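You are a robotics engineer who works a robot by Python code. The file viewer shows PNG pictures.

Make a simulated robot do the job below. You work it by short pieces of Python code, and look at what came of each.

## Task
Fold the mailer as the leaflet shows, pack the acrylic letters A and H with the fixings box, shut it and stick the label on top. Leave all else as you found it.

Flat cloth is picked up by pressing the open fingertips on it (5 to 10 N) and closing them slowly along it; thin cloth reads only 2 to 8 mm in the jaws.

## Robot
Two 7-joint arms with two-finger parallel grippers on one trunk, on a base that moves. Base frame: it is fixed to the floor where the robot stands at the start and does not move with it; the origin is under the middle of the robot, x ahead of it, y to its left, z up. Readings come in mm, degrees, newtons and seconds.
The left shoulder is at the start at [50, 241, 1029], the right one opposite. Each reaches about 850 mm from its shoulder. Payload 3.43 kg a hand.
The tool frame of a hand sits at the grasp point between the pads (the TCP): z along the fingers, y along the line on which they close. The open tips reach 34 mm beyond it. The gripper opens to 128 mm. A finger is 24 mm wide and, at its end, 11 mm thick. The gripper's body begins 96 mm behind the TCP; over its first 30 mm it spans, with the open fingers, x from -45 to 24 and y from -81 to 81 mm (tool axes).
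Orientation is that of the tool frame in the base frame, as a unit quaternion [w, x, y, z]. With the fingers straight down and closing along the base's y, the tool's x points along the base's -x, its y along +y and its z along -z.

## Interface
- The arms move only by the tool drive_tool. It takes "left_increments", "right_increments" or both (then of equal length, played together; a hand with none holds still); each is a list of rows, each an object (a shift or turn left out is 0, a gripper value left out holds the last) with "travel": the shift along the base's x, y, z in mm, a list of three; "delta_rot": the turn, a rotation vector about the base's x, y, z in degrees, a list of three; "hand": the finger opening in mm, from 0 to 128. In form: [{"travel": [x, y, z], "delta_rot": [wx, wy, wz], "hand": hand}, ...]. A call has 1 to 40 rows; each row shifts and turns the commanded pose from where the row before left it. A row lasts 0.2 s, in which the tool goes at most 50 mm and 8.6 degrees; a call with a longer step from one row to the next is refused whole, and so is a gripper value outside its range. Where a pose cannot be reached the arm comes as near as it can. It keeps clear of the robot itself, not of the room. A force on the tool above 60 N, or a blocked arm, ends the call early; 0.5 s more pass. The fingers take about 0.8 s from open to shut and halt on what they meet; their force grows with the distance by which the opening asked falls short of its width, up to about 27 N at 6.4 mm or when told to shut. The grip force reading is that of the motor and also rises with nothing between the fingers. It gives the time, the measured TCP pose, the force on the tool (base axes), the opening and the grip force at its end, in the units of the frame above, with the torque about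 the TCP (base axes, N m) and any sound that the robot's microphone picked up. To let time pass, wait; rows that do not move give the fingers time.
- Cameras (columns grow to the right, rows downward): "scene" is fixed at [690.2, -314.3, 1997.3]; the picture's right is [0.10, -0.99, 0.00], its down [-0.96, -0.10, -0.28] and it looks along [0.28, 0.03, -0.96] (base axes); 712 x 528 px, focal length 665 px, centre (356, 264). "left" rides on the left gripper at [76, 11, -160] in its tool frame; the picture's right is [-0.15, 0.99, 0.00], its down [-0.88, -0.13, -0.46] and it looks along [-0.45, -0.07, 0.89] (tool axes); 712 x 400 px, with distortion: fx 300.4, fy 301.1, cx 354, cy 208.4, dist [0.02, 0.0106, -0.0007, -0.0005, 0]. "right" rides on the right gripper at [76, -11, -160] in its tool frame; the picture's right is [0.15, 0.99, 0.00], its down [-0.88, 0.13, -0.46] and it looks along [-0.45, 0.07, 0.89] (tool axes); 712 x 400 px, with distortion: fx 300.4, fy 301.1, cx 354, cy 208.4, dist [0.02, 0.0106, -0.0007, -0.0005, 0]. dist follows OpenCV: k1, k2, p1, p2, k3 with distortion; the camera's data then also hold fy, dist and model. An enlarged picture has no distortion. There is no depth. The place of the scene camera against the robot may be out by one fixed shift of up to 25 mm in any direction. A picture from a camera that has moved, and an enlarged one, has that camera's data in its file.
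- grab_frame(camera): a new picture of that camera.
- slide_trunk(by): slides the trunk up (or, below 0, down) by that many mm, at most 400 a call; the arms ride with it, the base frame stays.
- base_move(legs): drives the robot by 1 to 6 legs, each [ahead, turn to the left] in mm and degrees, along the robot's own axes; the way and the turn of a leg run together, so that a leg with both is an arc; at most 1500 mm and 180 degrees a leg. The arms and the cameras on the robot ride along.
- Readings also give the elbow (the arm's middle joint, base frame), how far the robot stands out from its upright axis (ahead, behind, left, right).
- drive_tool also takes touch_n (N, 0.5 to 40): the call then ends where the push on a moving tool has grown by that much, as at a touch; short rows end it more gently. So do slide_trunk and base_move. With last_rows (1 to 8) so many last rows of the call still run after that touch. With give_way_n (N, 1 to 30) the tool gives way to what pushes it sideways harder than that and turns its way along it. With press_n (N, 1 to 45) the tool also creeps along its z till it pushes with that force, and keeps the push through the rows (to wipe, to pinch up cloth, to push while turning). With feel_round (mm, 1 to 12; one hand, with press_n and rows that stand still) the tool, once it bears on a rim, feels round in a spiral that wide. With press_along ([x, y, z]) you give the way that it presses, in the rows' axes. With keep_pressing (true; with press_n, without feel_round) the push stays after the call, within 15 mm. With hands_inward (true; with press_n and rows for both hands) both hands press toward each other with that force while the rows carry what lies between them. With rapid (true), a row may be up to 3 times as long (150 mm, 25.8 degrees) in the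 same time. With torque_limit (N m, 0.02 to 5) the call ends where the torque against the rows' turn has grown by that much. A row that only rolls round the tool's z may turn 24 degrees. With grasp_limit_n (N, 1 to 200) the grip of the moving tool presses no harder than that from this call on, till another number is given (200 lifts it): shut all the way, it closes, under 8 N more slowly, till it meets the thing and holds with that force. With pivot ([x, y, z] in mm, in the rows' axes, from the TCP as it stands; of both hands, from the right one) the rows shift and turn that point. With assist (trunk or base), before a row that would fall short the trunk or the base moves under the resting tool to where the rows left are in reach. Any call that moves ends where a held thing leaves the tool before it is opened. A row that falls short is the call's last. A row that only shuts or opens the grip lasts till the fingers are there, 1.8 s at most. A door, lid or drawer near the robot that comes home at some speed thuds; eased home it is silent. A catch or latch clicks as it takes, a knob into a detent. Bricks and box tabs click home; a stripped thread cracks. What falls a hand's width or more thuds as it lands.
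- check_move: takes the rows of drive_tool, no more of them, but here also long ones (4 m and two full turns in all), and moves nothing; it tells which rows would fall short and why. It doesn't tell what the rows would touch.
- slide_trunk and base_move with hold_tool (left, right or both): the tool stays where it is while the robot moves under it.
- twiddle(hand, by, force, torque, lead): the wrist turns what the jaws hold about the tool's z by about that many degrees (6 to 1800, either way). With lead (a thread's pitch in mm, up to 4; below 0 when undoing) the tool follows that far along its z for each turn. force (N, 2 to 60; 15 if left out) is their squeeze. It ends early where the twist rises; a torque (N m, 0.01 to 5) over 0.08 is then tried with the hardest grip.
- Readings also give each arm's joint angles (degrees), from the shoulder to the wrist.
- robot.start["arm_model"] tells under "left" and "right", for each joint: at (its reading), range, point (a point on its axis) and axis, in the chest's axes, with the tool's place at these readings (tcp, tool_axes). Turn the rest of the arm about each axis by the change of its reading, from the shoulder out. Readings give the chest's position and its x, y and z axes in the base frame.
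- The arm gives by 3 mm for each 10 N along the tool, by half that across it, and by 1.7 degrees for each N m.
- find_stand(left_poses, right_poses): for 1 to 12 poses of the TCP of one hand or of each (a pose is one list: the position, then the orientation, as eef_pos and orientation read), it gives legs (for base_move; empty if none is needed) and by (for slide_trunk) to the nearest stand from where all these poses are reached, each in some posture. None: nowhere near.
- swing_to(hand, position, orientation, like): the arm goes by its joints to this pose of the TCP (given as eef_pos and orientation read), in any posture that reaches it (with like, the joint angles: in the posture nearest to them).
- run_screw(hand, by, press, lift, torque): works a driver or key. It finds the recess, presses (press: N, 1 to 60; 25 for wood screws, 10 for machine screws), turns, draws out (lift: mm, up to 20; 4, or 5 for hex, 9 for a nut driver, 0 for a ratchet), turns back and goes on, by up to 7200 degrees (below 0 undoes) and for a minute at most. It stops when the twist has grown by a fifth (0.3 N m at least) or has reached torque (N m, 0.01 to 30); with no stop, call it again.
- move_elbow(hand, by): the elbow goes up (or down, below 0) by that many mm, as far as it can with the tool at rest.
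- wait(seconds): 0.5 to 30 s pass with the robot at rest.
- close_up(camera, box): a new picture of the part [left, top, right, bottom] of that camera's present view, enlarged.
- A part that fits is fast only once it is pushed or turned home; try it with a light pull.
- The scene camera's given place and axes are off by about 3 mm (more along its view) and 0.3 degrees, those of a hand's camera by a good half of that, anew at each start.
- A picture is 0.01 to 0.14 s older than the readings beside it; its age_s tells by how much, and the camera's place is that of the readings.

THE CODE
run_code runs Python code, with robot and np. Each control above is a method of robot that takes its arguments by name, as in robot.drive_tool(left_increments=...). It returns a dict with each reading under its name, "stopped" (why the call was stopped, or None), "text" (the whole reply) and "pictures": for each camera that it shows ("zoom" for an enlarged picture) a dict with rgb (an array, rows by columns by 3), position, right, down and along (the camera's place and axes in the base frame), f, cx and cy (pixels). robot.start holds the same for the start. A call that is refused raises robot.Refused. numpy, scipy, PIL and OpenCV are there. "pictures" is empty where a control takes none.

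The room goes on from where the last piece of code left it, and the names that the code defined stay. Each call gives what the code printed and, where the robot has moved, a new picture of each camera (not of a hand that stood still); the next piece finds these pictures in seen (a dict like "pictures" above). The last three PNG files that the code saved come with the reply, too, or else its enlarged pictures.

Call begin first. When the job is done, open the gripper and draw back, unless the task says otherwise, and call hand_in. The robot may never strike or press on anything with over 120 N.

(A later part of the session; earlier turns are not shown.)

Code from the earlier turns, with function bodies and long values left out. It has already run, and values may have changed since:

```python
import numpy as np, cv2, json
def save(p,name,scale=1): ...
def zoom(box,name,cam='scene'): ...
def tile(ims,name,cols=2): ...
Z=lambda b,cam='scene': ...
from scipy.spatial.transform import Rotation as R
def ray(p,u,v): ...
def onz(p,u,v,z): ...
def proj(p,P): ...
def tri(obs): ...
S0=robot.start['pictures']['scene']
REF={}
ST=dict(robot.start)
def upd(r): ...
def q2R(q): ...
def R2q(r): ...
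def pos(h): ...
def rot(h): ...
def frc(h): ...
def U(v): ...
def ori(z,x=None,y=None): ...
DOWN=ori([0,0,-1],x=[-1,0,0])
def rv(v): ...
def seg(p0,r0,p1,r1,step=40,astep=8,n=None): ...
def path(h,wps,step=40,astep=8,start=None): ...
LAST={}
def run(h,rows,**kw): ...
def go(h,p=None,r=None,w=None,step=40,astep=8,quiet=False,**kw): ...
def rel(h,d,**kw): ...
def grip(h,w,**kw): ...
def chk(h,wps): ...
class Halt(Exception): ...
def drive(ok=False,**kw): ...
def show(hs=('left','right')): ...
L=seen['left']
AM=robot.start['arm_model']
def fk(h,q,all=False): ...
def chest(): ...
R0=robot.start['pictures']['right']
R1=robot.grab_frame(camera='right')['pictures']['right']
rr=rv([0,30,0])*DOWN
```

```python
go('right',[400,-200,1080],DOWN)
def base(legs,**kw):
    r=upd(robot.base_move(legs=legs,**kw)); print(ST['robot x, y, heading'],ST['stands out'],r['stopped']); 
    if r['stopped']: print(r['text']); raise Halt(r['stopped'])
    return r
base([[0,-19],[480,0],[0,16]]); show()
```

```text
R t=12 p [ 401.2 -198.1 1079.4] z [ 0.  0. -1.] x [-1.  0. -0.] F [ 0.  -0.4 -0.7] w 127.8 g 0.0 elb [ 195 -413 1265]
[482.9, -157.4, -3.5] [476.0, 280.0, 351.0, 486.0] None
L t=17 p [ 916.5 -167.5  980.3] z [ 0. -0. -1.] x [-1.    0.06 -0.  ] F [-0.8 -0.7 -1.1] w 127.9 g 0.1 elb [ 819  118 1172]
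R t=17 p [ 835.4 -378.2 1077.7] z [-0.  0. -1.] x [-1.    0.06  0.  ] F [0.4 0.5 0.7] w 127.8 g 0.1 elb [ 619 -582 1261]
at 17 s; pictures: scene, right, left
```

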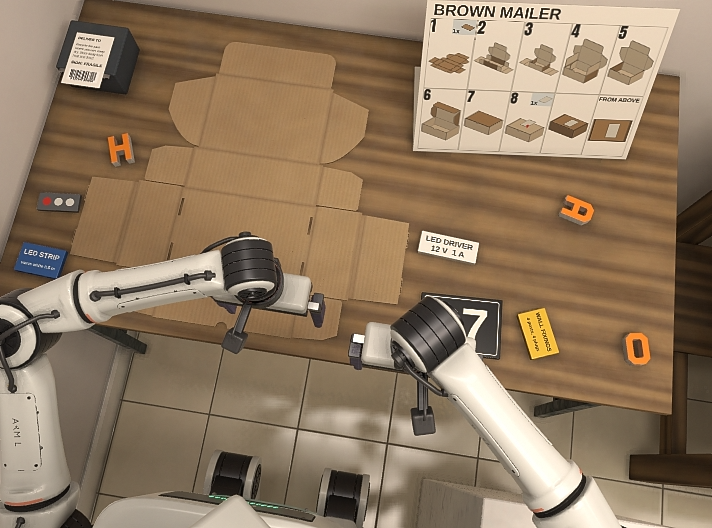

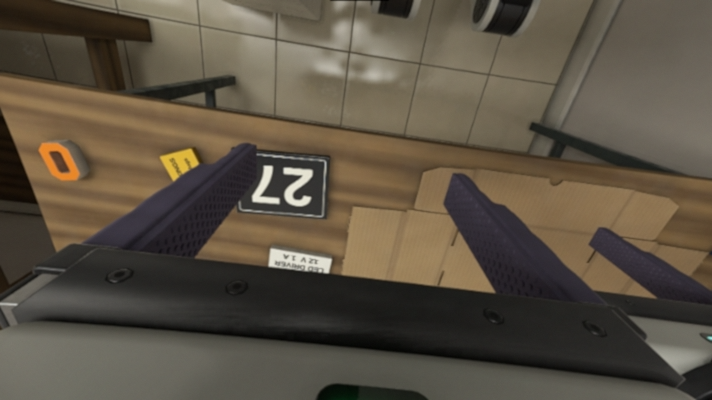

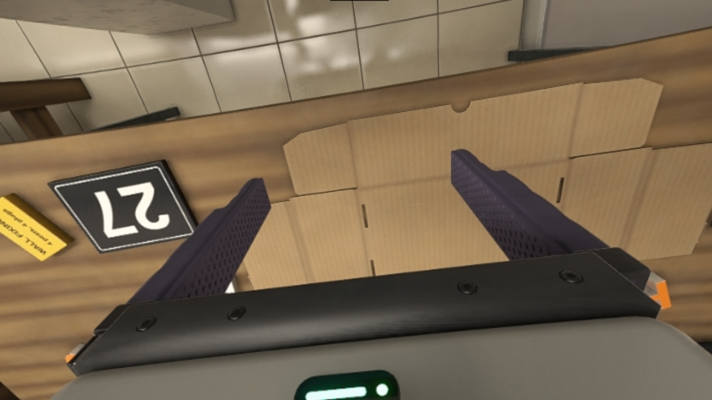

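```python
L=seen['left'];Rr=seen['right']
print(tri([(L,365.5,205),(S0,303,280)]))
print(tri([(L,561.5,178),(S0,169,261)]))
print(tri([(L,460,112),(S0,221.5,322),(Rr,556,186)]))
print(tri([(L,358,189),(S0,300,293),(Rr,461,214)]))
print(tri([(L,349,120),(S0,292,337)]))
print(tri([(L,583,81),(S0,152,316)]))
zoom([260,60,712,314],'a.png','left')
```

```text
(array([ 995.9, -178.2,  814.5]), [9.3, 9.3])
(array([1008.3,   60.5,  813. ]), [8.9, 8.9])
(array([911.3, -48.3, 797.3]), [9.4, 11.3, 2.1])
(array([ 978.4, -180.2,  793.9]), [10.0, 8.2, 3.2])
(array([ 899.6, -172.8,  770.4]), [9.2, 9.2])
(array([912.8,  91.4, 771.2]), [9.7, 9.7])
at 17 s; pictures: a.png
```

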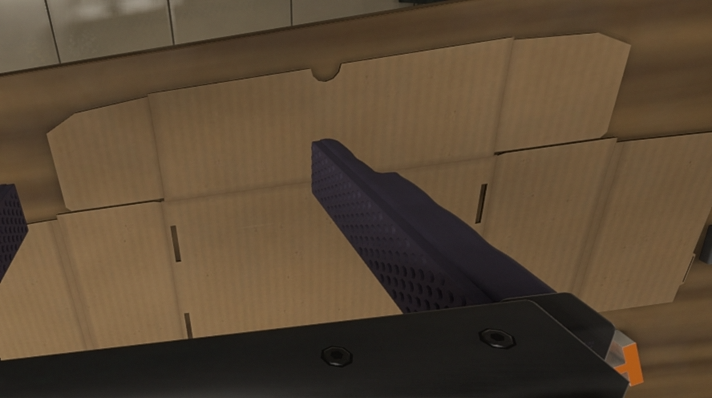

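```python
print(tri([(L,460,112),(Rr,556,186)]))
print(tri([(L,358,189),(Rr,461,214)]))
print(tri([(L,163,160),(Rr,330,156)]))
r=upd(robot.slide_trunk(by=60)); show()
base([[110,0]]); show()
```

```text
(array([917.5, -48.6, 795.1]), [3.8, 3.8])
(array([ 988.5, -177.5,  781.4]), [5.1, 5.1])
(array([ 906.6, -409.1,  772.9]), [3.0, 3.0])
L t=19 p [ 915.8 -166.8 1039.9] z [ 0. -0. -1.] x [-1.    0.06 -0.  ] F [-0.3 -0.4  0. ] w 127.9 g 0.0 elb [ 822  116 1234]
R t=19 p [ 835.1 -378.  1138. ] z [-0.  0. -1.] x [-1.    0.06  0.  ] F [ 0.3 -0.2 -0.1] w 127.8 g 0.1 elb [ 620 -581 1323]
[598.3, -163.4, -3.3] [476.0, 280.0, 351.0, 486.0] None
L t=20 p [1027.2 -172.5 1040.7] z [ 0. -0. -1.] x [-1.    0.06 -0.  ] F [ 0.  -1.  -0.3] w 127.9 g 0.0 elb [ 933  110 1233]
R t=20 p [ 946.8 -384.6 1138.7] z [-0.  0. -1.] x [-1.    0.06  0.  ] F [ 0.  -0.6 -0.6] w 127.8 g 0.0 elb [ 729 -586 1319]
at 20 s; pictures: scene, right, left
```

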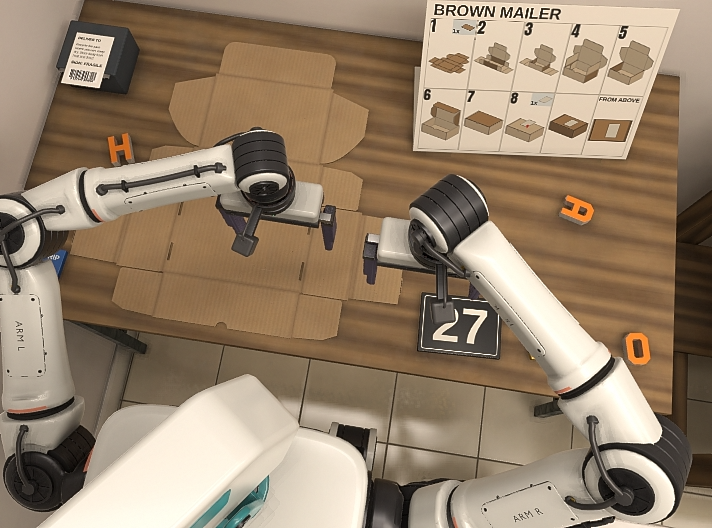

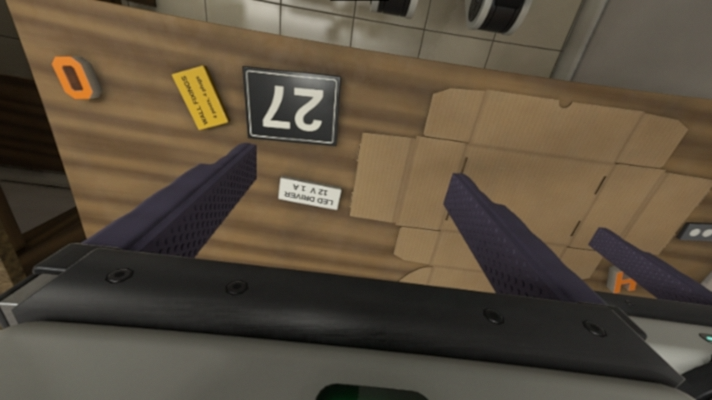

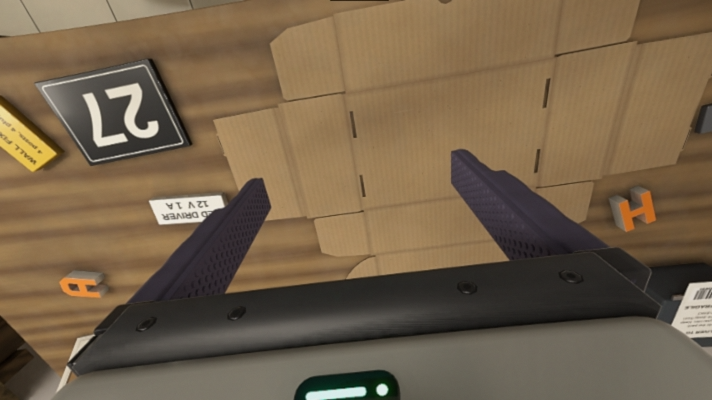

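```python
L1=seen['left'];R1=seen['right']
print(tri([(L1,346,93),(R1,471,143)]),tri([(L1,556,55),(R1,613,162)]),tri([(L1,214,119),(R1,362,133)]))
go('left',[1075,-60,900],rv([0,0,-3])*DOWN,w=0)
L2=robot.grab_frame(camera='left')['pictures']['left']; save(L2,'a.png')
rel('left',[0,0,-45])
rel('left',[0,0,-80],step=5,touch_n=3)
```

```text
(array([ 991.4, -176.2,  780.2]), [4.0, 4.0]) (array([1007. ,   91.8,  766.8]), [3.1, 3.1]) (array([ 991.1, -365.4,  766.2]), [1.3, 1.3])
L t=22 p [1074.6  -61.6  899.9] z [-0. -0. -1.] x [-1.    0.05  0.  ] F [0.  0.2 0.1] w 0.1 g 20.4 elb [ 930  205 1157]
L t=22 p [1075.   -60.5  856. ] z [-0.  0. -1.] x [-1.    0.05  0.  ] F [0.3 0.6 0.3] w 0.1 g 20.2 elb [ 936  205 1140]
  >> stopped in row 10 (left hand): the force on the tool changed by as much as was asked; the commanded pose now lies on the row's line, as far along as the tool got
L t=25 p [1075.6  -59.9  816.9] z [ 0.  0. -1.] x [-1.    0.05  0.  ] F [0.  0.  0.1] w 0.1 g 20.2 elb [ 943  201 1119]
at 25 s; pictures: scene, left, a.png
```

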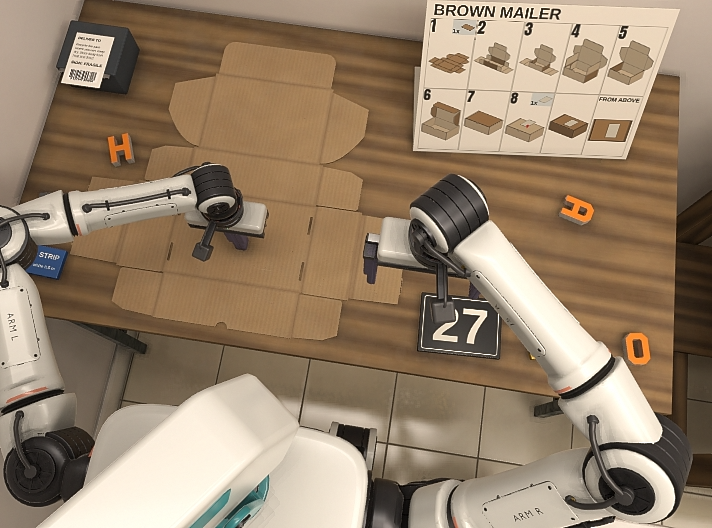

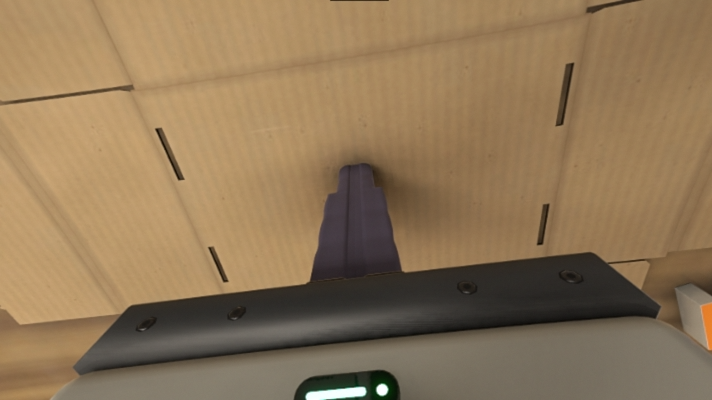

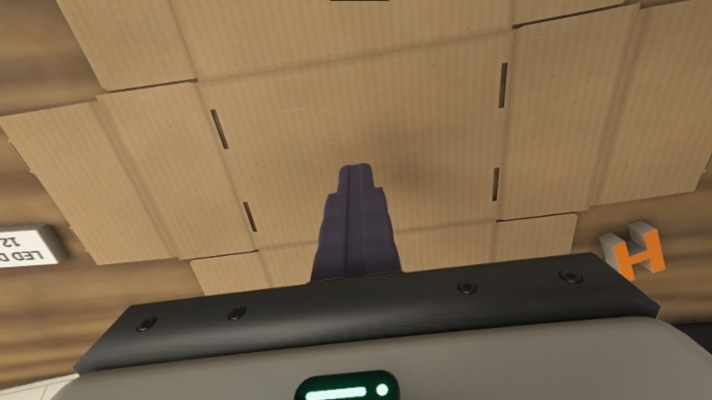

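```python
L3=seen['left']
rel('left',[0,0,-1.5]); rel('left',[0,0,-1.5])
rel('left',[0,0,15])
ZT=782
for nm,a,b in [('slot RF front',(158,128),(213,110)),('slot RF back',(181,179),(226,149)),('slot RB back',(225,281),(255,231)),('slot LF front',(570,63),(505,63)),('slot LB back',(540,244),(494,200)),('cornerFR',(133,88),(197,80)),('cornerFL',(588,11),(513,27))]:
    print(nm,onz(L3,*a,ZT),onz(L2,*b,ZT),tri([(L3,*a),(L2,*b)]))
for nm,p,a in [('slot RF front',REF['br'],(861-712,455)),('slot RF back',REF['br2'],(860-712,650-528)),('slot RF front',REF['br2'],(846-712,729-528)),('slot RB back',REF['br'],(898-712,255)),('slot LF front',REF['bl'],(481,489)),('slot LB back',REF['bl'],(548,214))]:
    print(nm,onz(p,*a,ZT))
```

```text
L t=25 p [1075.4  -59.9  816.9] z [ 0.  0. -1.] x [-1.    0.05 -0.  ] F [1.7 1.  8.2] w 0.1 g 20.2 elb [ 943  201 1119]
L t=26 p [1075.1  -59.9  816.9] z [ 0.  0. -1.] x [-1.    0.05 -0.  ] F [-0.2 -0.3  6.3] w 0.1 g 20.2 elb [ 943  201 1119]
L t=26 p [1074.   -59.6  828.3] z [-0.  0. -1.] x [-1.    0.05  0.  ] F [0.4 0.4 0.2] w 0.1 g 20.3 elb [ 942  202 1125]
slot RF front [1018.6 -174.6  782. ] [1018.1 -175.6  782. ] (array([1018.7, -177.9,  777.1]), [0.3, 0.3])
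slot RF back [1053.2 -176.4  782. ] [1053.1 -178.2  782. ] (array([1055. , -181.9,  774. ]), [0.4, 0.4])
slot RB back [1143.3 -181.9  782. ] [1143.3 -182.8  782. ] (array([1144.6, -183.6,  779.9]), [0.3, 0.3])
slot LF front [1032.3   75.1  782. ] [1031.6   75.2  782. ] (array([1031.9,   75. ,  782.3]), [0.3, 0.3])
slot LB back [1157.3   68.6  782. ] [1156.8   67.9  782. ] (array([1155.2,   66.9,  784.7]), [0.1, 0.1])
cornerFR [ 994.6 -177.2  782. ] [ 993.  -178.7  782. ] (array([ 993.5, -182.7,  773.9]), [0.7, 0.7])
cornerFL [1008.6   80.7  782. ] [1007.3   80.3  782. ] (array([1007.9,   79.3,  784.1]), [0.7, 0.7])
slot RF front [1032.6 -178.7  782. ]
slot RF back [1032.7 -178.3  782. ]
slot RF front [ 997.3 -176.6  782. ]
slot RB back [1124.8 -183.6  782. ]
slot LF front [1011.1   78.3  782. ]
slot LB back [1139.1   71.6  782. ]
at 26 s; pictures: scene, left
```

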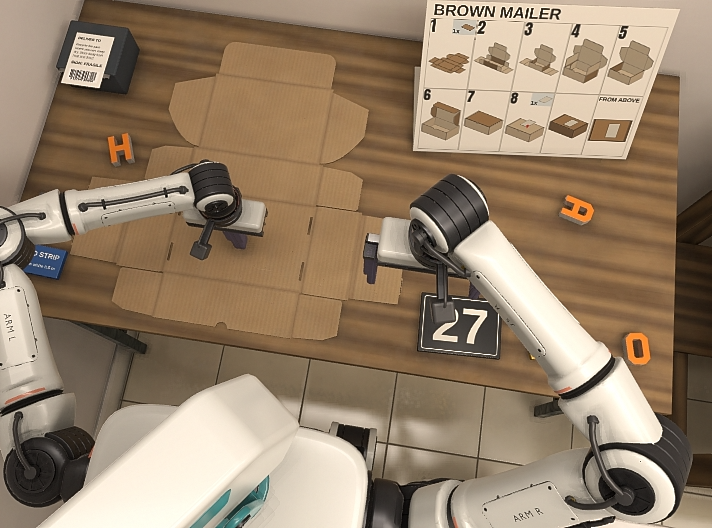

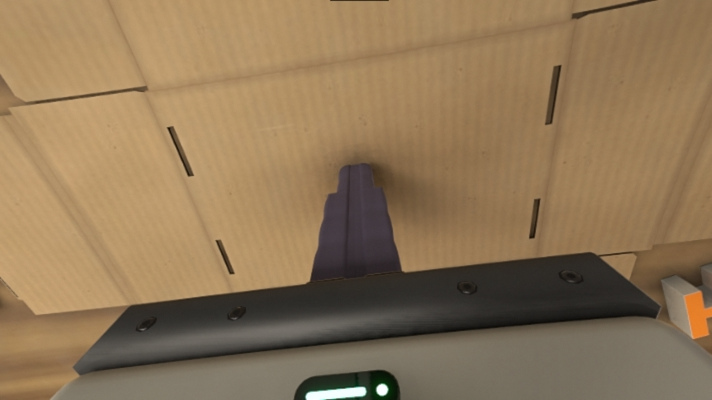

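```python
CMD={}
def sync(h=None):
    for k in ([h] if h else ['left','right']): CMD[k]=(pos(k),rot(k))
sync()
def drive(ok=False,**kw):
    r=upd(robot.drive_tool(**kw)); LAST['r']=r
    extra=[l for l in r['text'].split('\n') if not any(l.startswith(s) for s in('t:','left_','right_','trunk travel','robot x','stands out','chest ','stops so far','left joints allow','right joints allow')) and l.strip()]
    if extra: print('  >>',' | '.join(extra))
    for h in('left','right'):
        rows=kw.get(h+'_increments')
        if rows is None: continue
        if r['stopped'] or any(k in kw for k in('press_n','give_way_n','assist')): sync(h)
        else:
            p,q=CMD[h]; pv=np.array(kw.get('pivot',[0,0,0]),float); pl=q.inv().apply(pv); c=p+pv
            for w in rows:
                c=c+np.array(w.get('travel',[0,0,0])); q=rv(w.get('delta_rot',[0,0,0]))*q
            CMD[h]=(c-q.apply(pl),q)
    if r['stopped'] and not ok and 'touch_n' not in kw:
        show(); raise Halt(r['stopped'])
    return r
def path(h,wps,step=40,astep=8,start=None):
    p,r=CMD[h] if start is None else start; rows=[]
    for w in wps:
        p1=p if w[0] is None else np.array(w[0],float); r1=r if len(w)<2 or w[1] is None else w[1]
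        s=seg(p,r,p1,r1,step,astep)
        if len(w)>2 and w[2] is not None: s[0]['hand']=w[2]
        rows+=s; p,r=p1,r1
    return rows
def rel(h,d,**kw): return go(h,CMD[h][0]+np.array(d,float),**kw)
def base(legs,**kw):
    r=upd(robot.base_move(legs=legs,**kw)); sync(); print(ST['robot x, y, heading'],ST['stands out'],r['stopped']); 
    if r['stopped']: print(r['text']); raise Halt(r['stopped'])
    return r
def trunk(by,**kw):
    r=upd(robot.slide_trunk(by=by,**kw)); sync(); print('chest',ST['chest position'],r['stopped'])
    if r['stopped']: print(r['text']); raise Halt(r['stopped'])
def cam(h): return robot.grab_frame(camera=h)['pictures'][h]
def wait(s=0.5): return upd(robot.wait(seconds=s))
CAL=[]
def calshot(h,p,r):
    go(h,p,r); wait(0.5); im=cam(h); CAL.append((h,im,pos(h),rot(h)))
for p,r in [([1100,-50,860],rv([0,0,-3])*DOWN),([1130,-50,950],rv([0,0,-35])*DOWN),([1130,-50,920],rv([0,0,30])*DOWN),([1120,-90,900],rv([0,0,-80])*DOWN),([1060,-60,900],rv([0,-30,0])*DOWN),([1130,-60,1000],rv([-20,0,0])*DOWN)]:
    calshot('left',p,r)
tile([c[1]['rgb'] for c in CAL],'a.png')
```

```text
L t=27 p [1099.6  -51.4  861.7] z [-0.  0. -1.] x [-1.    0.05  0.  ] F [ 0.3  0.5 -0.1] w 0.1 g 20.0 elb [ 940  200 1136]
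L t=29 p [1129.1  -50.6  950.5] z [ 0. -0. -1.] x [-0.82  0.57 -0.  ] F [ 0.6 -0.4 -0.6] w 0.1 g 20.4 elb [ 939  182 1169]
L t=32 p [1131.3  -52.   921. ] z [-0.  0. -1.] x [-0.87 -0.5  -0.  ] F [ 0.2 -0.8  0.7] w 0.1 g 20.1 elb [ 942  182 1169]
L t=35 p [1121.2  -93.1  902. ] z [-0.  0. -1.] x [-0.17  0.98  0.  ] F [-0.2  0.7  0.4] w 0.1 g 20.4 elb [ 954  159 1142]
L t=38 p [1058.9  -62.5  902.2] z [ 0.51 -0.   -0.86] x [-0.86 -0.01 -0.51] F [-0.5  0.4  1.1] w 0.1 g 20.1 elb [ 918  236 1151]
L t=40 p [1131.2  -63.9 1002.3] z [-0.   -0.34 -0.94] x [-1. -0.  0.] F [ 0.3 -0.4  0.6] w 0.1 g 20.4 elb [ 925  223 1151]
at 41 s; pictures: scene, left, a.png
```

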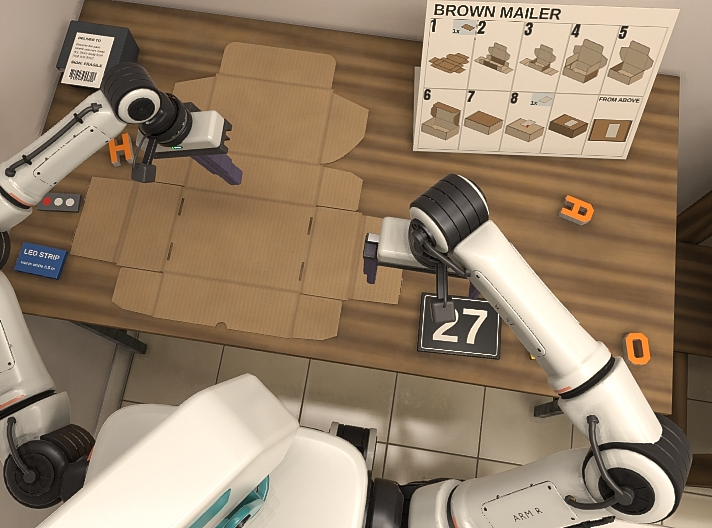

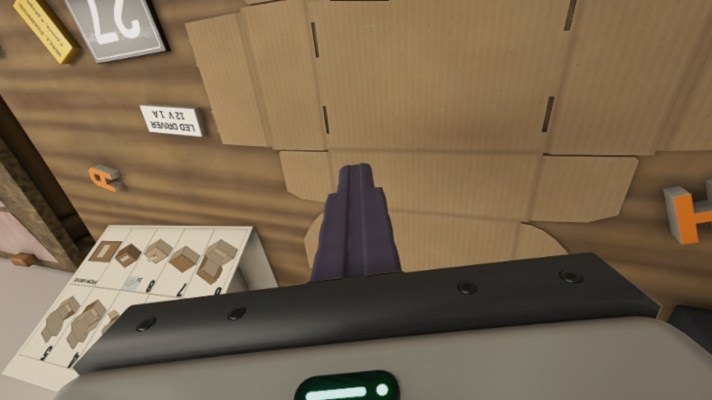

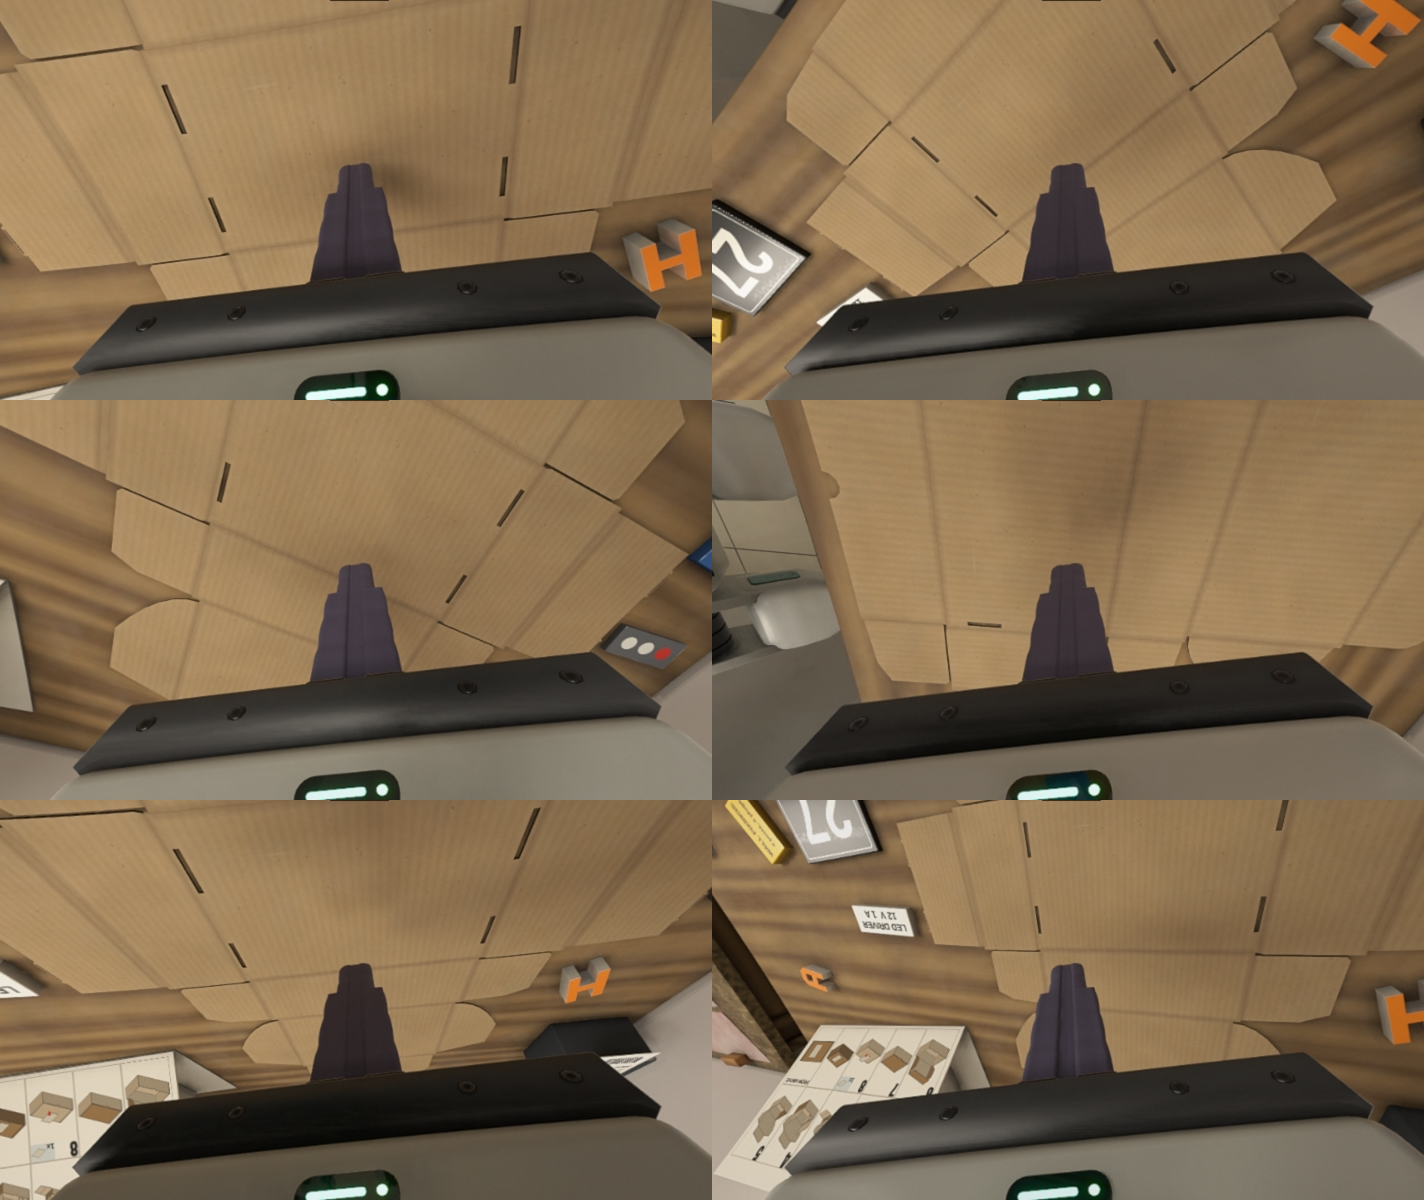

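```python
go('left',[1080,120,1020],rv([0,0,-3])*DOWN)
go('left',[1050,220,1020])
go('right',[1050,-250,1000],rv([0,0,-3])*DOWN,w=0)
n0=len(CAL)
for p,r in [([1100,-60,860],rv([0,0,-3])*DOWN),([1110,-70,930],rv([0,0,-30])*DOWN),([1130,-60,930],rv([0,0,35])*DOWN),([1090,-120,930],rv([0,0,75])*DOWN),([1060,-60,900],rv([0,-30,0])*DOWN),([1110,-80,960],rv([20,0,0])*DOWN)]:
    calshot('right',p,r)
tile([c[1]['rgb'] for c in CAL[n0:]],'a.png')
```

```text
L t=42 p [1080.4  119.2 1020.6] z [ 0. -0. -1.] x [-1.    0.05 -0.  ] F [ 0.6  0.5 -0.3] w 0.1 g 19.9 elb [ 858  300 1166]
L t=43 p [1052.7  216.7 1022.8] z [ 0. -0. -1.] x [-1.    0.05 -0.  ] F [ 0.7 -0.5 -0.4] w 0.1 g 20.2 elb [ 800  348 1146]
  >> right hand out of reach, approached as far as the arm can: row 3 (row 3: joint 2 at its end (1 is at the shoulder); short by 9.0 mm and 0.0 degrees)
R t=44 p [ 994.9 -322.7 1076.3] z [-0. -0. -1.] x [-1.    0.06  0.  ] F [1.1 1.3 0.3] w 0.0 g 19.4 elb [ 855 -574 1224]
  >> right hand out of reach, approached as far as the arm can: row 1 (row 1: joint 2 at its end (1 is at the shoulder); short by 34.0 mm and 0.0 degrees)
R t=45 p [ 997.1 -320.4 1075.4] z [-0.  0. -1.] x [-1.    0.06  0.  ] F [-0.4  0.4 -0.4] w 0.0 g 20.0 elb [ 856 -573 1227]
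  >> right hand out of reach, approached as far as the arm can: row 1 (row 1: joint 2 at its end (1 is at the shoulder); short by 8.0 mm and 3.0 degrees)
R t=46 p [ 997.8 -323.8 1083.3] z [ 0.    0.01 -1.  ] x [-0.99  0.13 -0.  ] F [ 0.5  0.6 -0.1] w 0.0 g 20.1 elb [ 854 -575 1229]
  >> right hand out of reach, approached as far as the arm can: row 2 (row 2: joint 2 at its end (1 is at the shoulder); short by 3.0 mm and 4.0 degrees)
R t=47 p [1000.9 -325.9 1083.6] z [-0.    0.01 -1.  ] x [-1.   -0.06 -0.  ] F [-0.5 -0.3  0.3] w 0.0 g 20.4 elb [ 846 -576 1239]
R t=49 p [ 959.3 -385.  1084.2] z [-0.01  0.01 -1.  ] x [-0.73 -0.68  0.  ] F [ 0.4 -0.6  0.2] w 0.0 g 20.1 elb [ 793 -625 1243]
R t=52 p [ 928.8 -326.3 1056.4] z [ 0.51  0.01 -0.86] x [-0.73  0.53 -0.43] F [-0.1 -0.2  0.1] w 0.0 g 20.1 elb [ 740 -623 1287]
R t=54 p [ 981.4 -345.8 1116.7] z [ 0.01  0.35 -0.94] x [-0.85  0.49  0.18] F [ 0.4 -0.2 -0.2] w 0.0 g 19.8 elb [ 778 -630 1242]
at 54 s; pictures: scene, right, left, a.png
```

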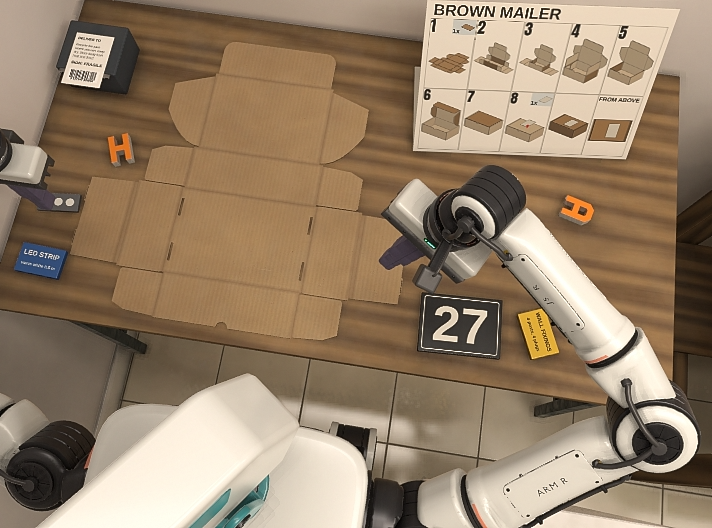

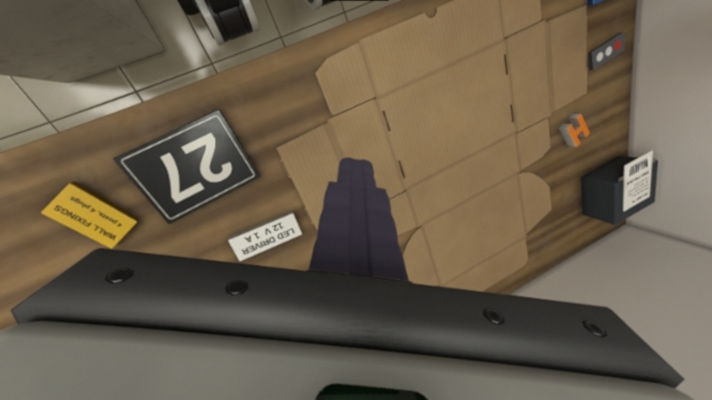

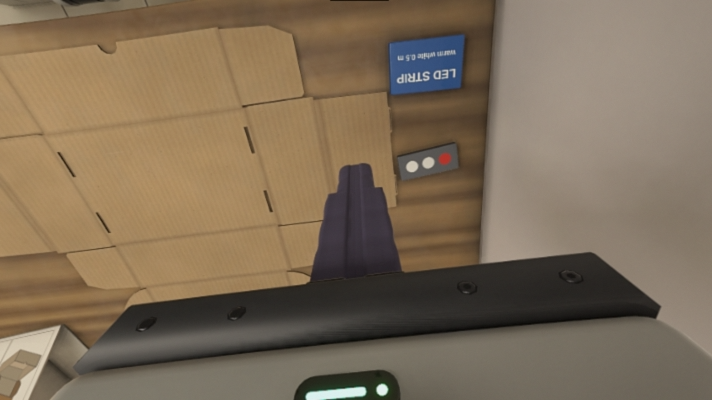

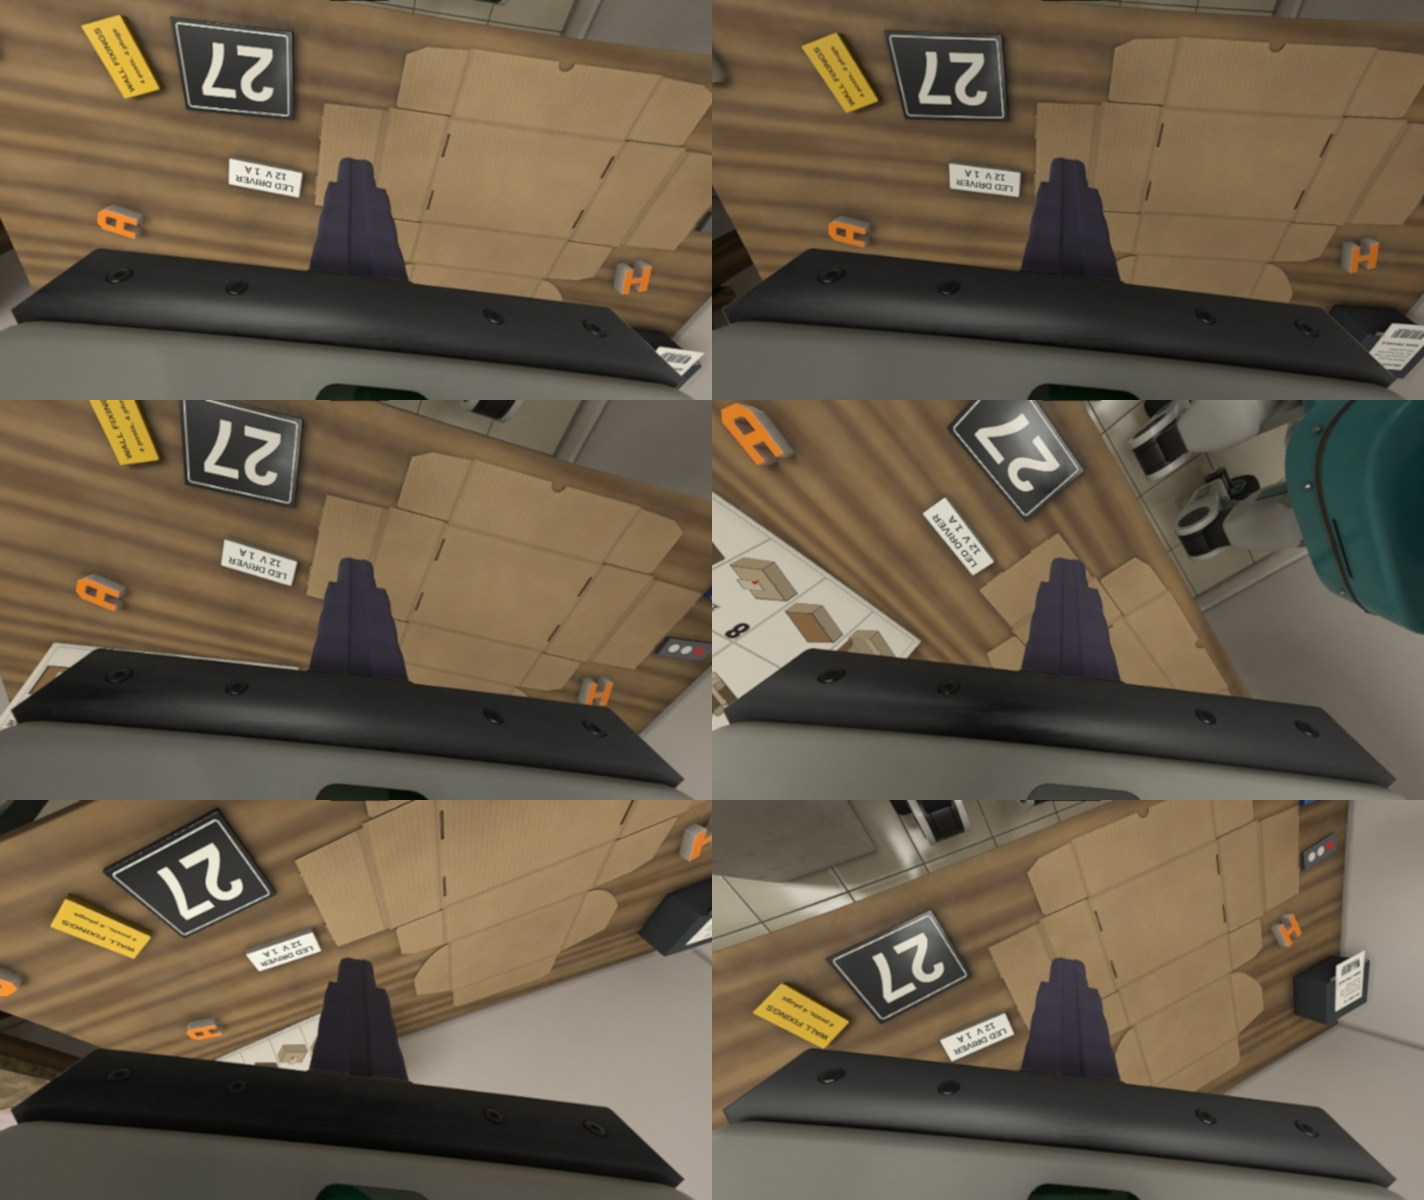

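```python
sync()
def drive(ok=False,check=True,**kw):
    if check:
        c=robot.check_move(**{k:v for k,v in kw.items() if k.endswith('_increments')})['text'] if 'pivot' not in kw else 'every row is in reach'
        if 'every row is in reach' not in c: print('CHECK:',c); raise Halt('check')
    r=upd(robot.drive_tool(**kw)); LAST['r']=r
    extra=[l for l in r['text'].split('\n') if not any(l.startswith(s) for s in('t:','left_','right_','trunk travel','robot x','stands out','chest ','stops so far','left joints allow','right joints allow')) and l.strip()]
    if extra: print('  >>',' | '.join(extra))
    short='out of reach' in r['text'] or 'leant' in r['text']
    for h in('left','right'):
        rows=kw.get(h+'_increments')
        if rows is None: continue
        if r['stopped'] or short or any(k in kw for k in('press_n','give_way_n','assist')): sync(h)
        else:
            p,q=CMD[h]; pv=np.array(kw.get('pivot',[0,0,0]),float); pl=q.inv().apply(pv); c=p+pv
            for w in rows:
                c=c+np.array(w.get('travel',[0,0,0])); q=rv(w.get('delta_rot',[0,0,0]))*q
            CMD[h]=(c-q.apply(pl),q)
    if short or (r['stopped'] and not ok and 'touch_n' not in kw):
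        show(); raise Halt(r['stopped'] or 'short')
    return r
def wall_y(x): return 418.6-0.06*(x-997)-8   # conservative
def fkw(h,q,ch=None):
    c,C=chest() if ch is None else ch; T,A,P,X=fk(h,q,True); return C@T+c,C@A,P@C.T+c,X@C.T
from scipy.optimize import least_squares
def ik(h,p,r,q0,wq=0.02,ch=None,margin=3):
    lo=np.array(AM[h]['range'])[:,0]+margin; hi=np.array(AM[h]['range'])[:,1]-margin; Rm=r.as_matrix(); q0=np.array(q0,float)
    def f(q):
        T,A,_,_=fkw(h,q,ch); return np.r_[T-p,200*R.from_matrix(A@Rm.T).as_rotvec(),wq*(q-q0)]
    s=least_squares(f,np.clip(q0,lo+.01,hi-.01),bounds=(lo,hi)); return s.x,np.linalg.norm(s.fun[:6])
print(ST['left_joint angles'],ST['right_joint angles'],ST['chest position'])
tp=np.array([1000,-330,1020.]); tr=rv([0,0,-3])*DOWN
for q0 in ([110,30,-90,80,110,-100,70],[110,30,-90,80,-70,100,-110]):
    q,e=ik('right',tp,tr,q0); print(q,e,fkw('right',q)[2][3])
    qa=np.array(ST['right_joint angles'])
    for s in np.linspace(0,1,6): 
        T,A,P,_=fkw('right',qa+(q-qa)*s); print('   ',T,P[3],P[5])
```

```text
[115.0, 67.4, -91.1, 93.0, 101.2, -111.2, 28.1] [-44.1, 132.3, 76.4, 98.9, -43.5, 89.7, -97.5] [596.6, -163.5, 1087.4]
[ 112.8   36.5  -87.3  102.9  111.8 -101.4   68.7] 0.0037639082098710965 [ 862.7 -589.1 1189.5]
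    [ 980.7 -345.  1116.2] [ 778.1 -632.3 1244.4] [ 978.3 -428.  1337.1]
    [1028.  -394.5 1284.5] [ 659.7 -688.9 1215.5] [ 915.9 -594.3 1341.2]
    [1074.4 -607.6 1378.4] [ 624.9 -716.3 1117.6] [ 887.2 -692.8 1262.6]
    [1182.8 -650.6 1233. ] [ 694.7 -708.6 1044.8] [ 949.9 -656.6 1194.9]
    [1183.9 -403.2 1084.6] [ 805.8 -664.4 1070.7] [1015.  -503.9 1215.2]
    [1000. -330. 1020.] [ 862.7 -589.1 1189.5] [1000. -330. 1256.]
[ 112.8   36.5  -87.3  102.9  -68.2  101.4 -111.3] 0.003761980521132812 [ 862.7 -589.1 1189.5]
    [ 980.7 -345.  1116.2] [ 778.1 -632.3 1244.4] [ 978.3 -428.  1337.1]
    [ 971.  -516.3 1125.4] [ 659.7 -688.9 1215.5] [ 915.9 -594.3 1341.2]
    [ 952.6 -575.3 1068.7] [ 624.9 -716.3 1117.6] [ 887.2 -692.8 1262.6]
    [ 980.6 -503.2 1018.2] [ 694.7 -708.6 1044.8] [ 950.  -656.6 1194.9]
    [ 998.5 -383.  1013.1] [ 805.8 -664.4 1070.7] [1015.  -503.9 1215.2]
    [1000. -330. 1020.] [ 862.7 -589.1 1189.5] [1000. -330. 1256.]
at 54 s; pictures: none, as the robot has not moved
```

```python
go('left',[1080,170,1010])
trunk(60)
def swing(h,p,r,like=None):
    kw=dict(hand=h,position=list(map(float,p)),orientation=R2q(r))
    if like is not None: kw['like']=list(map(float,like))
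    res=upd(robot.swing_to(**kw)); sync(); show(h); print(ST[h+'_joint angles'],res['stopped'])
    if res['stopped'] or 'leant' in res['text']: print(res['text']); raise Halt('swing')
swing('right',tp+[0,0,60],tr,[112.8,36.5,-87.3,102.9,111.8,-101.4,68.7])
trunk(-60); show()
```

```text
L t=55 p [1081.8  170.2 1011. ] z [-0.  0. -1.] x [-1.    0.05  0.  ] F [-0.2 -0.4  0.3] w 0.1 g 20.3 elb [ 840  320 1156]
chest [596.2, -163.0, 1145.5] None
Traceback (most recent call last):
  File "code19", line 8, in <module>
    swing('right',tp+[0,0,60],tr,[112.8,36.5,-87.3,102.9,111.8,-101.4,68.7])
    ~~~~~^^^^^^^^^^^^^^^^^^^^^^^^^^^^^^^^^^^^^^^^^^^^^^^^^^^^^^^^^^^^^^^^^^^
  File "code19", line 6, in swing
    res=upd(robot.swing_to(**kw)); sync(); show(h); print(ST[h+'_joint angles'],res['stopped'])
            ~~~~~~~~~~~~~~^^^^^^
Refused: it found no way there; nothing moved
at 57 s; pictures: scene, right, left
```

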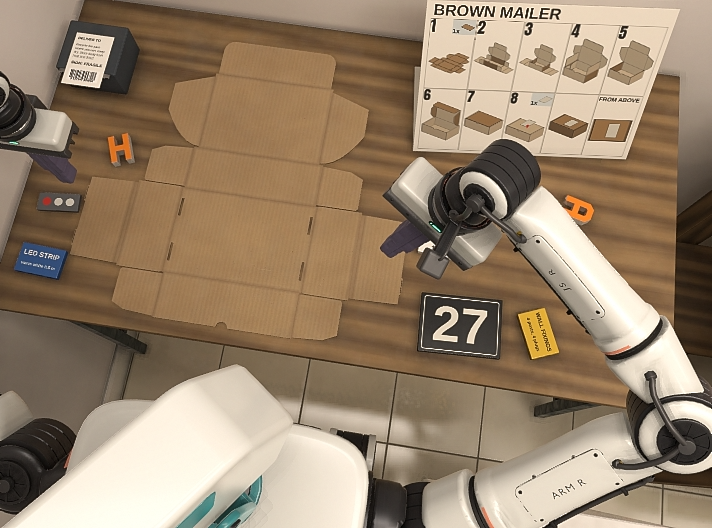

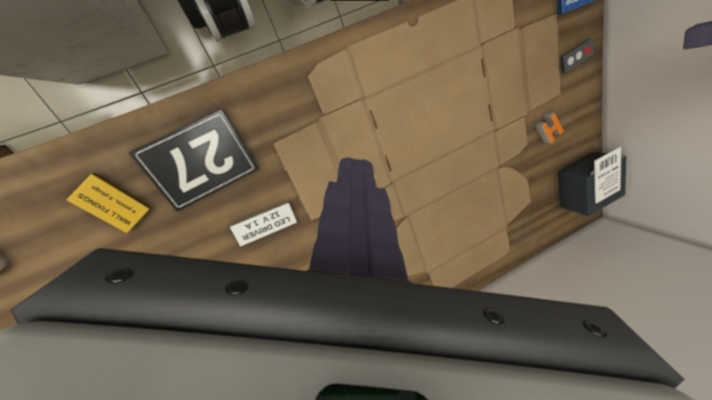

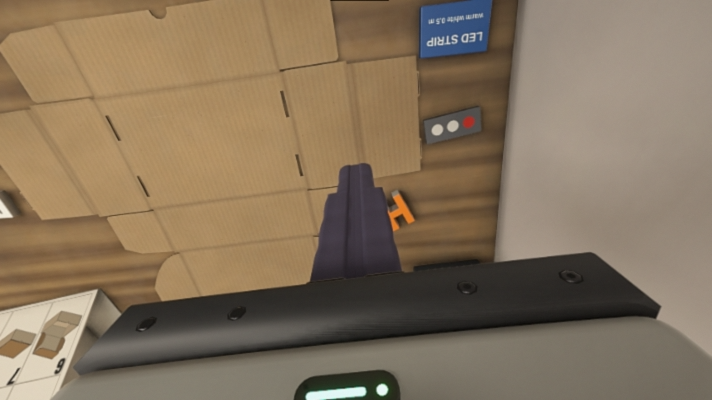

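```python
def swingq(h,q):
    T,A,P,_=fkw(h,q); swing(h,T,R.from_matrix(A),q)
qa=np.array(ST['right_joint angles']); qb=np.array([112.8,36.5,-87.3,102.9,111.8,-101.4,68.7])
for s in (0.25,0.5,0.75,1.0): swingq('right',qa+(qb-qa)*s)
trunk(-60); show()
```

```text
R t=58 p [1039.9 -437.9 1386. ] z [0.58 0.81 0.  ] x [-0.06  0.04  1.  ] F [0.  0.1 0.1] w 0.0 g 21.1 elb [ 643 -701 1252]
[-5.7, 107.9, 36.4, 100.1, -5.4, 41.9, -55.3] None
Traceback (most recent call last):
  File "code20", line 4, in <module>
    for s in (0.25,0.5,0.75,1.0): swingq('right',qa+(qb-qa)*s)
                                  ~~~~~~^^^^^^^^^^^^^^^^^^^^^^
  File "code20", line 2, in swingq
    T,A,P,_=fkw(h,q); swing(h,T,R.from_matrix(A),q)
                      ~~~~~^^^^^^^^^^^^^^^^^^^^^^^^
  File "code19", line 6, in swing
    res=upd(robot.swing_to(**kw)); sync(); show(h); print(ST[h+'_joint angles'],res['stopped'])
            ~~~~~~~~~~~~~~^^^^^^
Refused: it found no way there; nothing moved
at 59 s; pictures: scene, right
```

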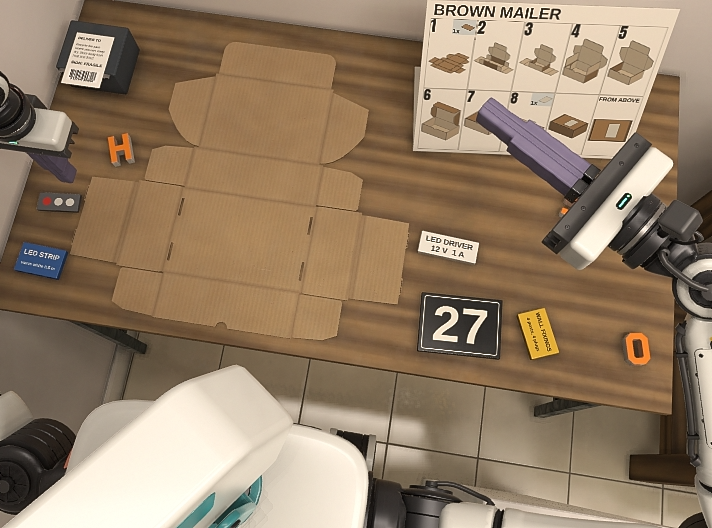

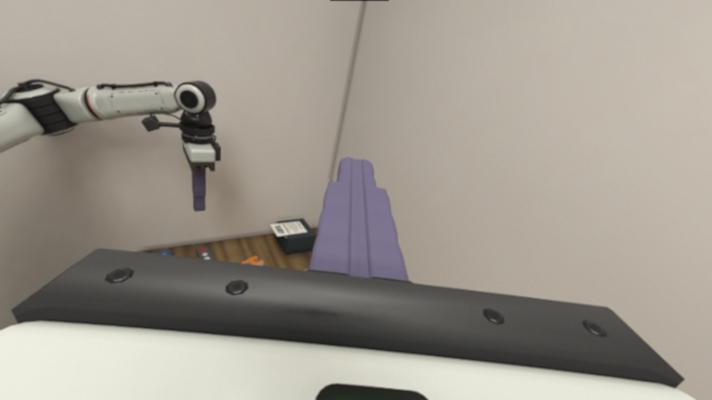

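```python
cur=0.25
for it in range(6):
    done=False
    for s in [x for x in (1.0,0.85,0.75,0.68,0.6,0.45,0.4,0.35) if x>cur+1e-6]:
        try:
            swingq('right',qa+(qb-qa)*s); cur=s; done=True; break
        except robot.Refused as e: print(s,e)
    if cur>=1 or not done: break
```

```text
R t=63 p [ 999.5 -331.5 1079.4] z [-0. -0. -1.] x [-1.    0.05  0.  ] F [ 1.1 -0.3 -0.7] w 0.0 g 20.3 elb [ 865 -589 1240]
[110.2, 36.3, -84.1, 102.7, 110.3, -103.5, 69.2] None
at 63 s; pictures: scene, right
```

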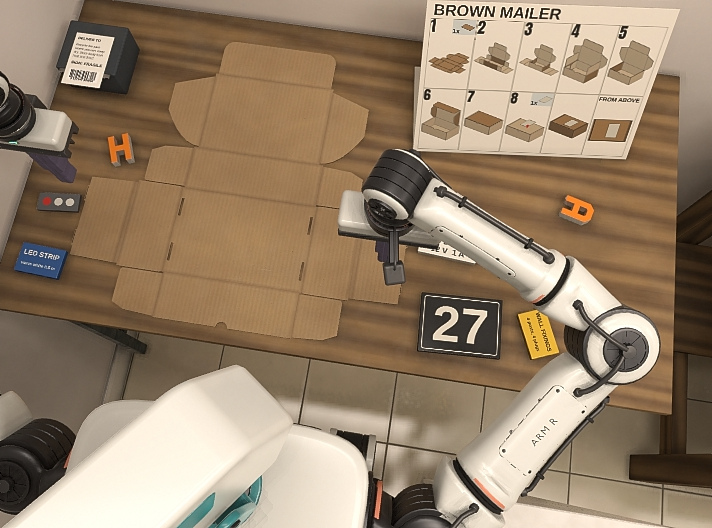

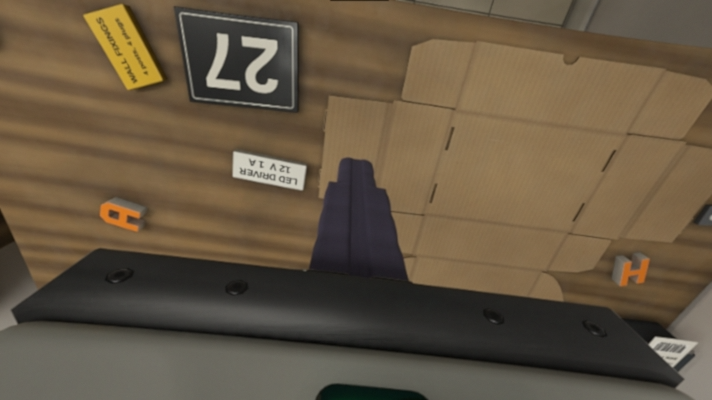

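```python
trunk(-60)
for p,r in [([1100,-90,870],rv([0,0,-3])*DOWN),([1110,-90,930],rv([0,0,-30])*DOWN),([1110,-90,930],rv([0,0,35])*DOWN),([1060,-90,900],rv([0,-30,0])*DOWN),([1110,-80,960],rv([20,0,0])*DOWN)]:
    calshot('right',p,r)
calshot('right',[1080,-70,835],rv([0,0,-3])*DOWN)
rel('right',[0,0,-30],step=2,touch_n=3)
rel('right',[0,0,-1.5])
go('right',[1080,-70,870])
```

```text
chest [596.7, -164.1, 1088.4] None
R t=67 p [1100.4  -88.5  870.7] z [-0.01 -0.01 -1.  ] x [-1.    0.05  0.01] F [ 0.8 -0.2 -0.4] w 0.0 g 19.9 elb [ 933 -337 1109]
R t=68 p [1108.1  -89.5  929.6] z [ 0. -0. -1.] x [-0.86  0.5  -0.  ] F [0.2 0.1 0.7] w 0.0 g 20.3 elb [ 929 -326 1140]
R t=71 p [1108.5  -89.5  929.2] z [ 0.    0.01 -1.  ] x [-0.82 -0.57 -0.  ] F [0.3 0.  0.2] w 0.0 g 20.1 elb [ 931 -332 1138]
R t=73 p [1059.9  -89.6  900.6] z [ 0.5   0.01 -0.86] x [-0.86  0.01 -0.5 ] F [-0.5  0.5 -0.4] w 0.0 g 20.4 elb [ 932 -390 1162]
R t=75 p [1109.7  -79.4  959.6] z [-0.    0.34 -0.94] x [-1.  0.  0.] F [-0.9 -0.8 -0.7] w 0.0 g 20.1 elb [ 940 -402 1125]
R t=77 p [1077.8  -70.6  836.6] z [ 0.    0.01 -1.  ] x [-1.    0.05  0.  ] F [-0.5  0.1  0. ] w 0.0 g 20.5 elb [ 934 -333 1095]
  >> stopped in row 12 (right hand): the force on the tool changed by as much as was asked; the commanded pose now lies on the row's line, as far along as the tool got
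R t=81 p [1077.8  -70.3  815.6] z [ 0.    0.01 -1.  ] x [-1.    0.05  0.  ] F [-0.7  0.7  0. ] w 0.0 g 20.2 elb [ 934 -335 1088]
R t=81 p [1077.7  -70.3  815.6] z [ 0.    0.01 -1.  ] x [-1.    0.05  0.  ] F [-0.1 -0.2  3.9] w 0.0 g 20.2 elb [ 934 -335 1088]
R t=82 p [1079.1  -69.5  870.4] z [ 0.    0.01 -1.  ] x [-1.    0.05  0.  ] F [-0.2  0.1  0.8] w 0.0 g 20.6 elb [ 932 -332 1112]
at 82 s; pictures: scene, right, left
```

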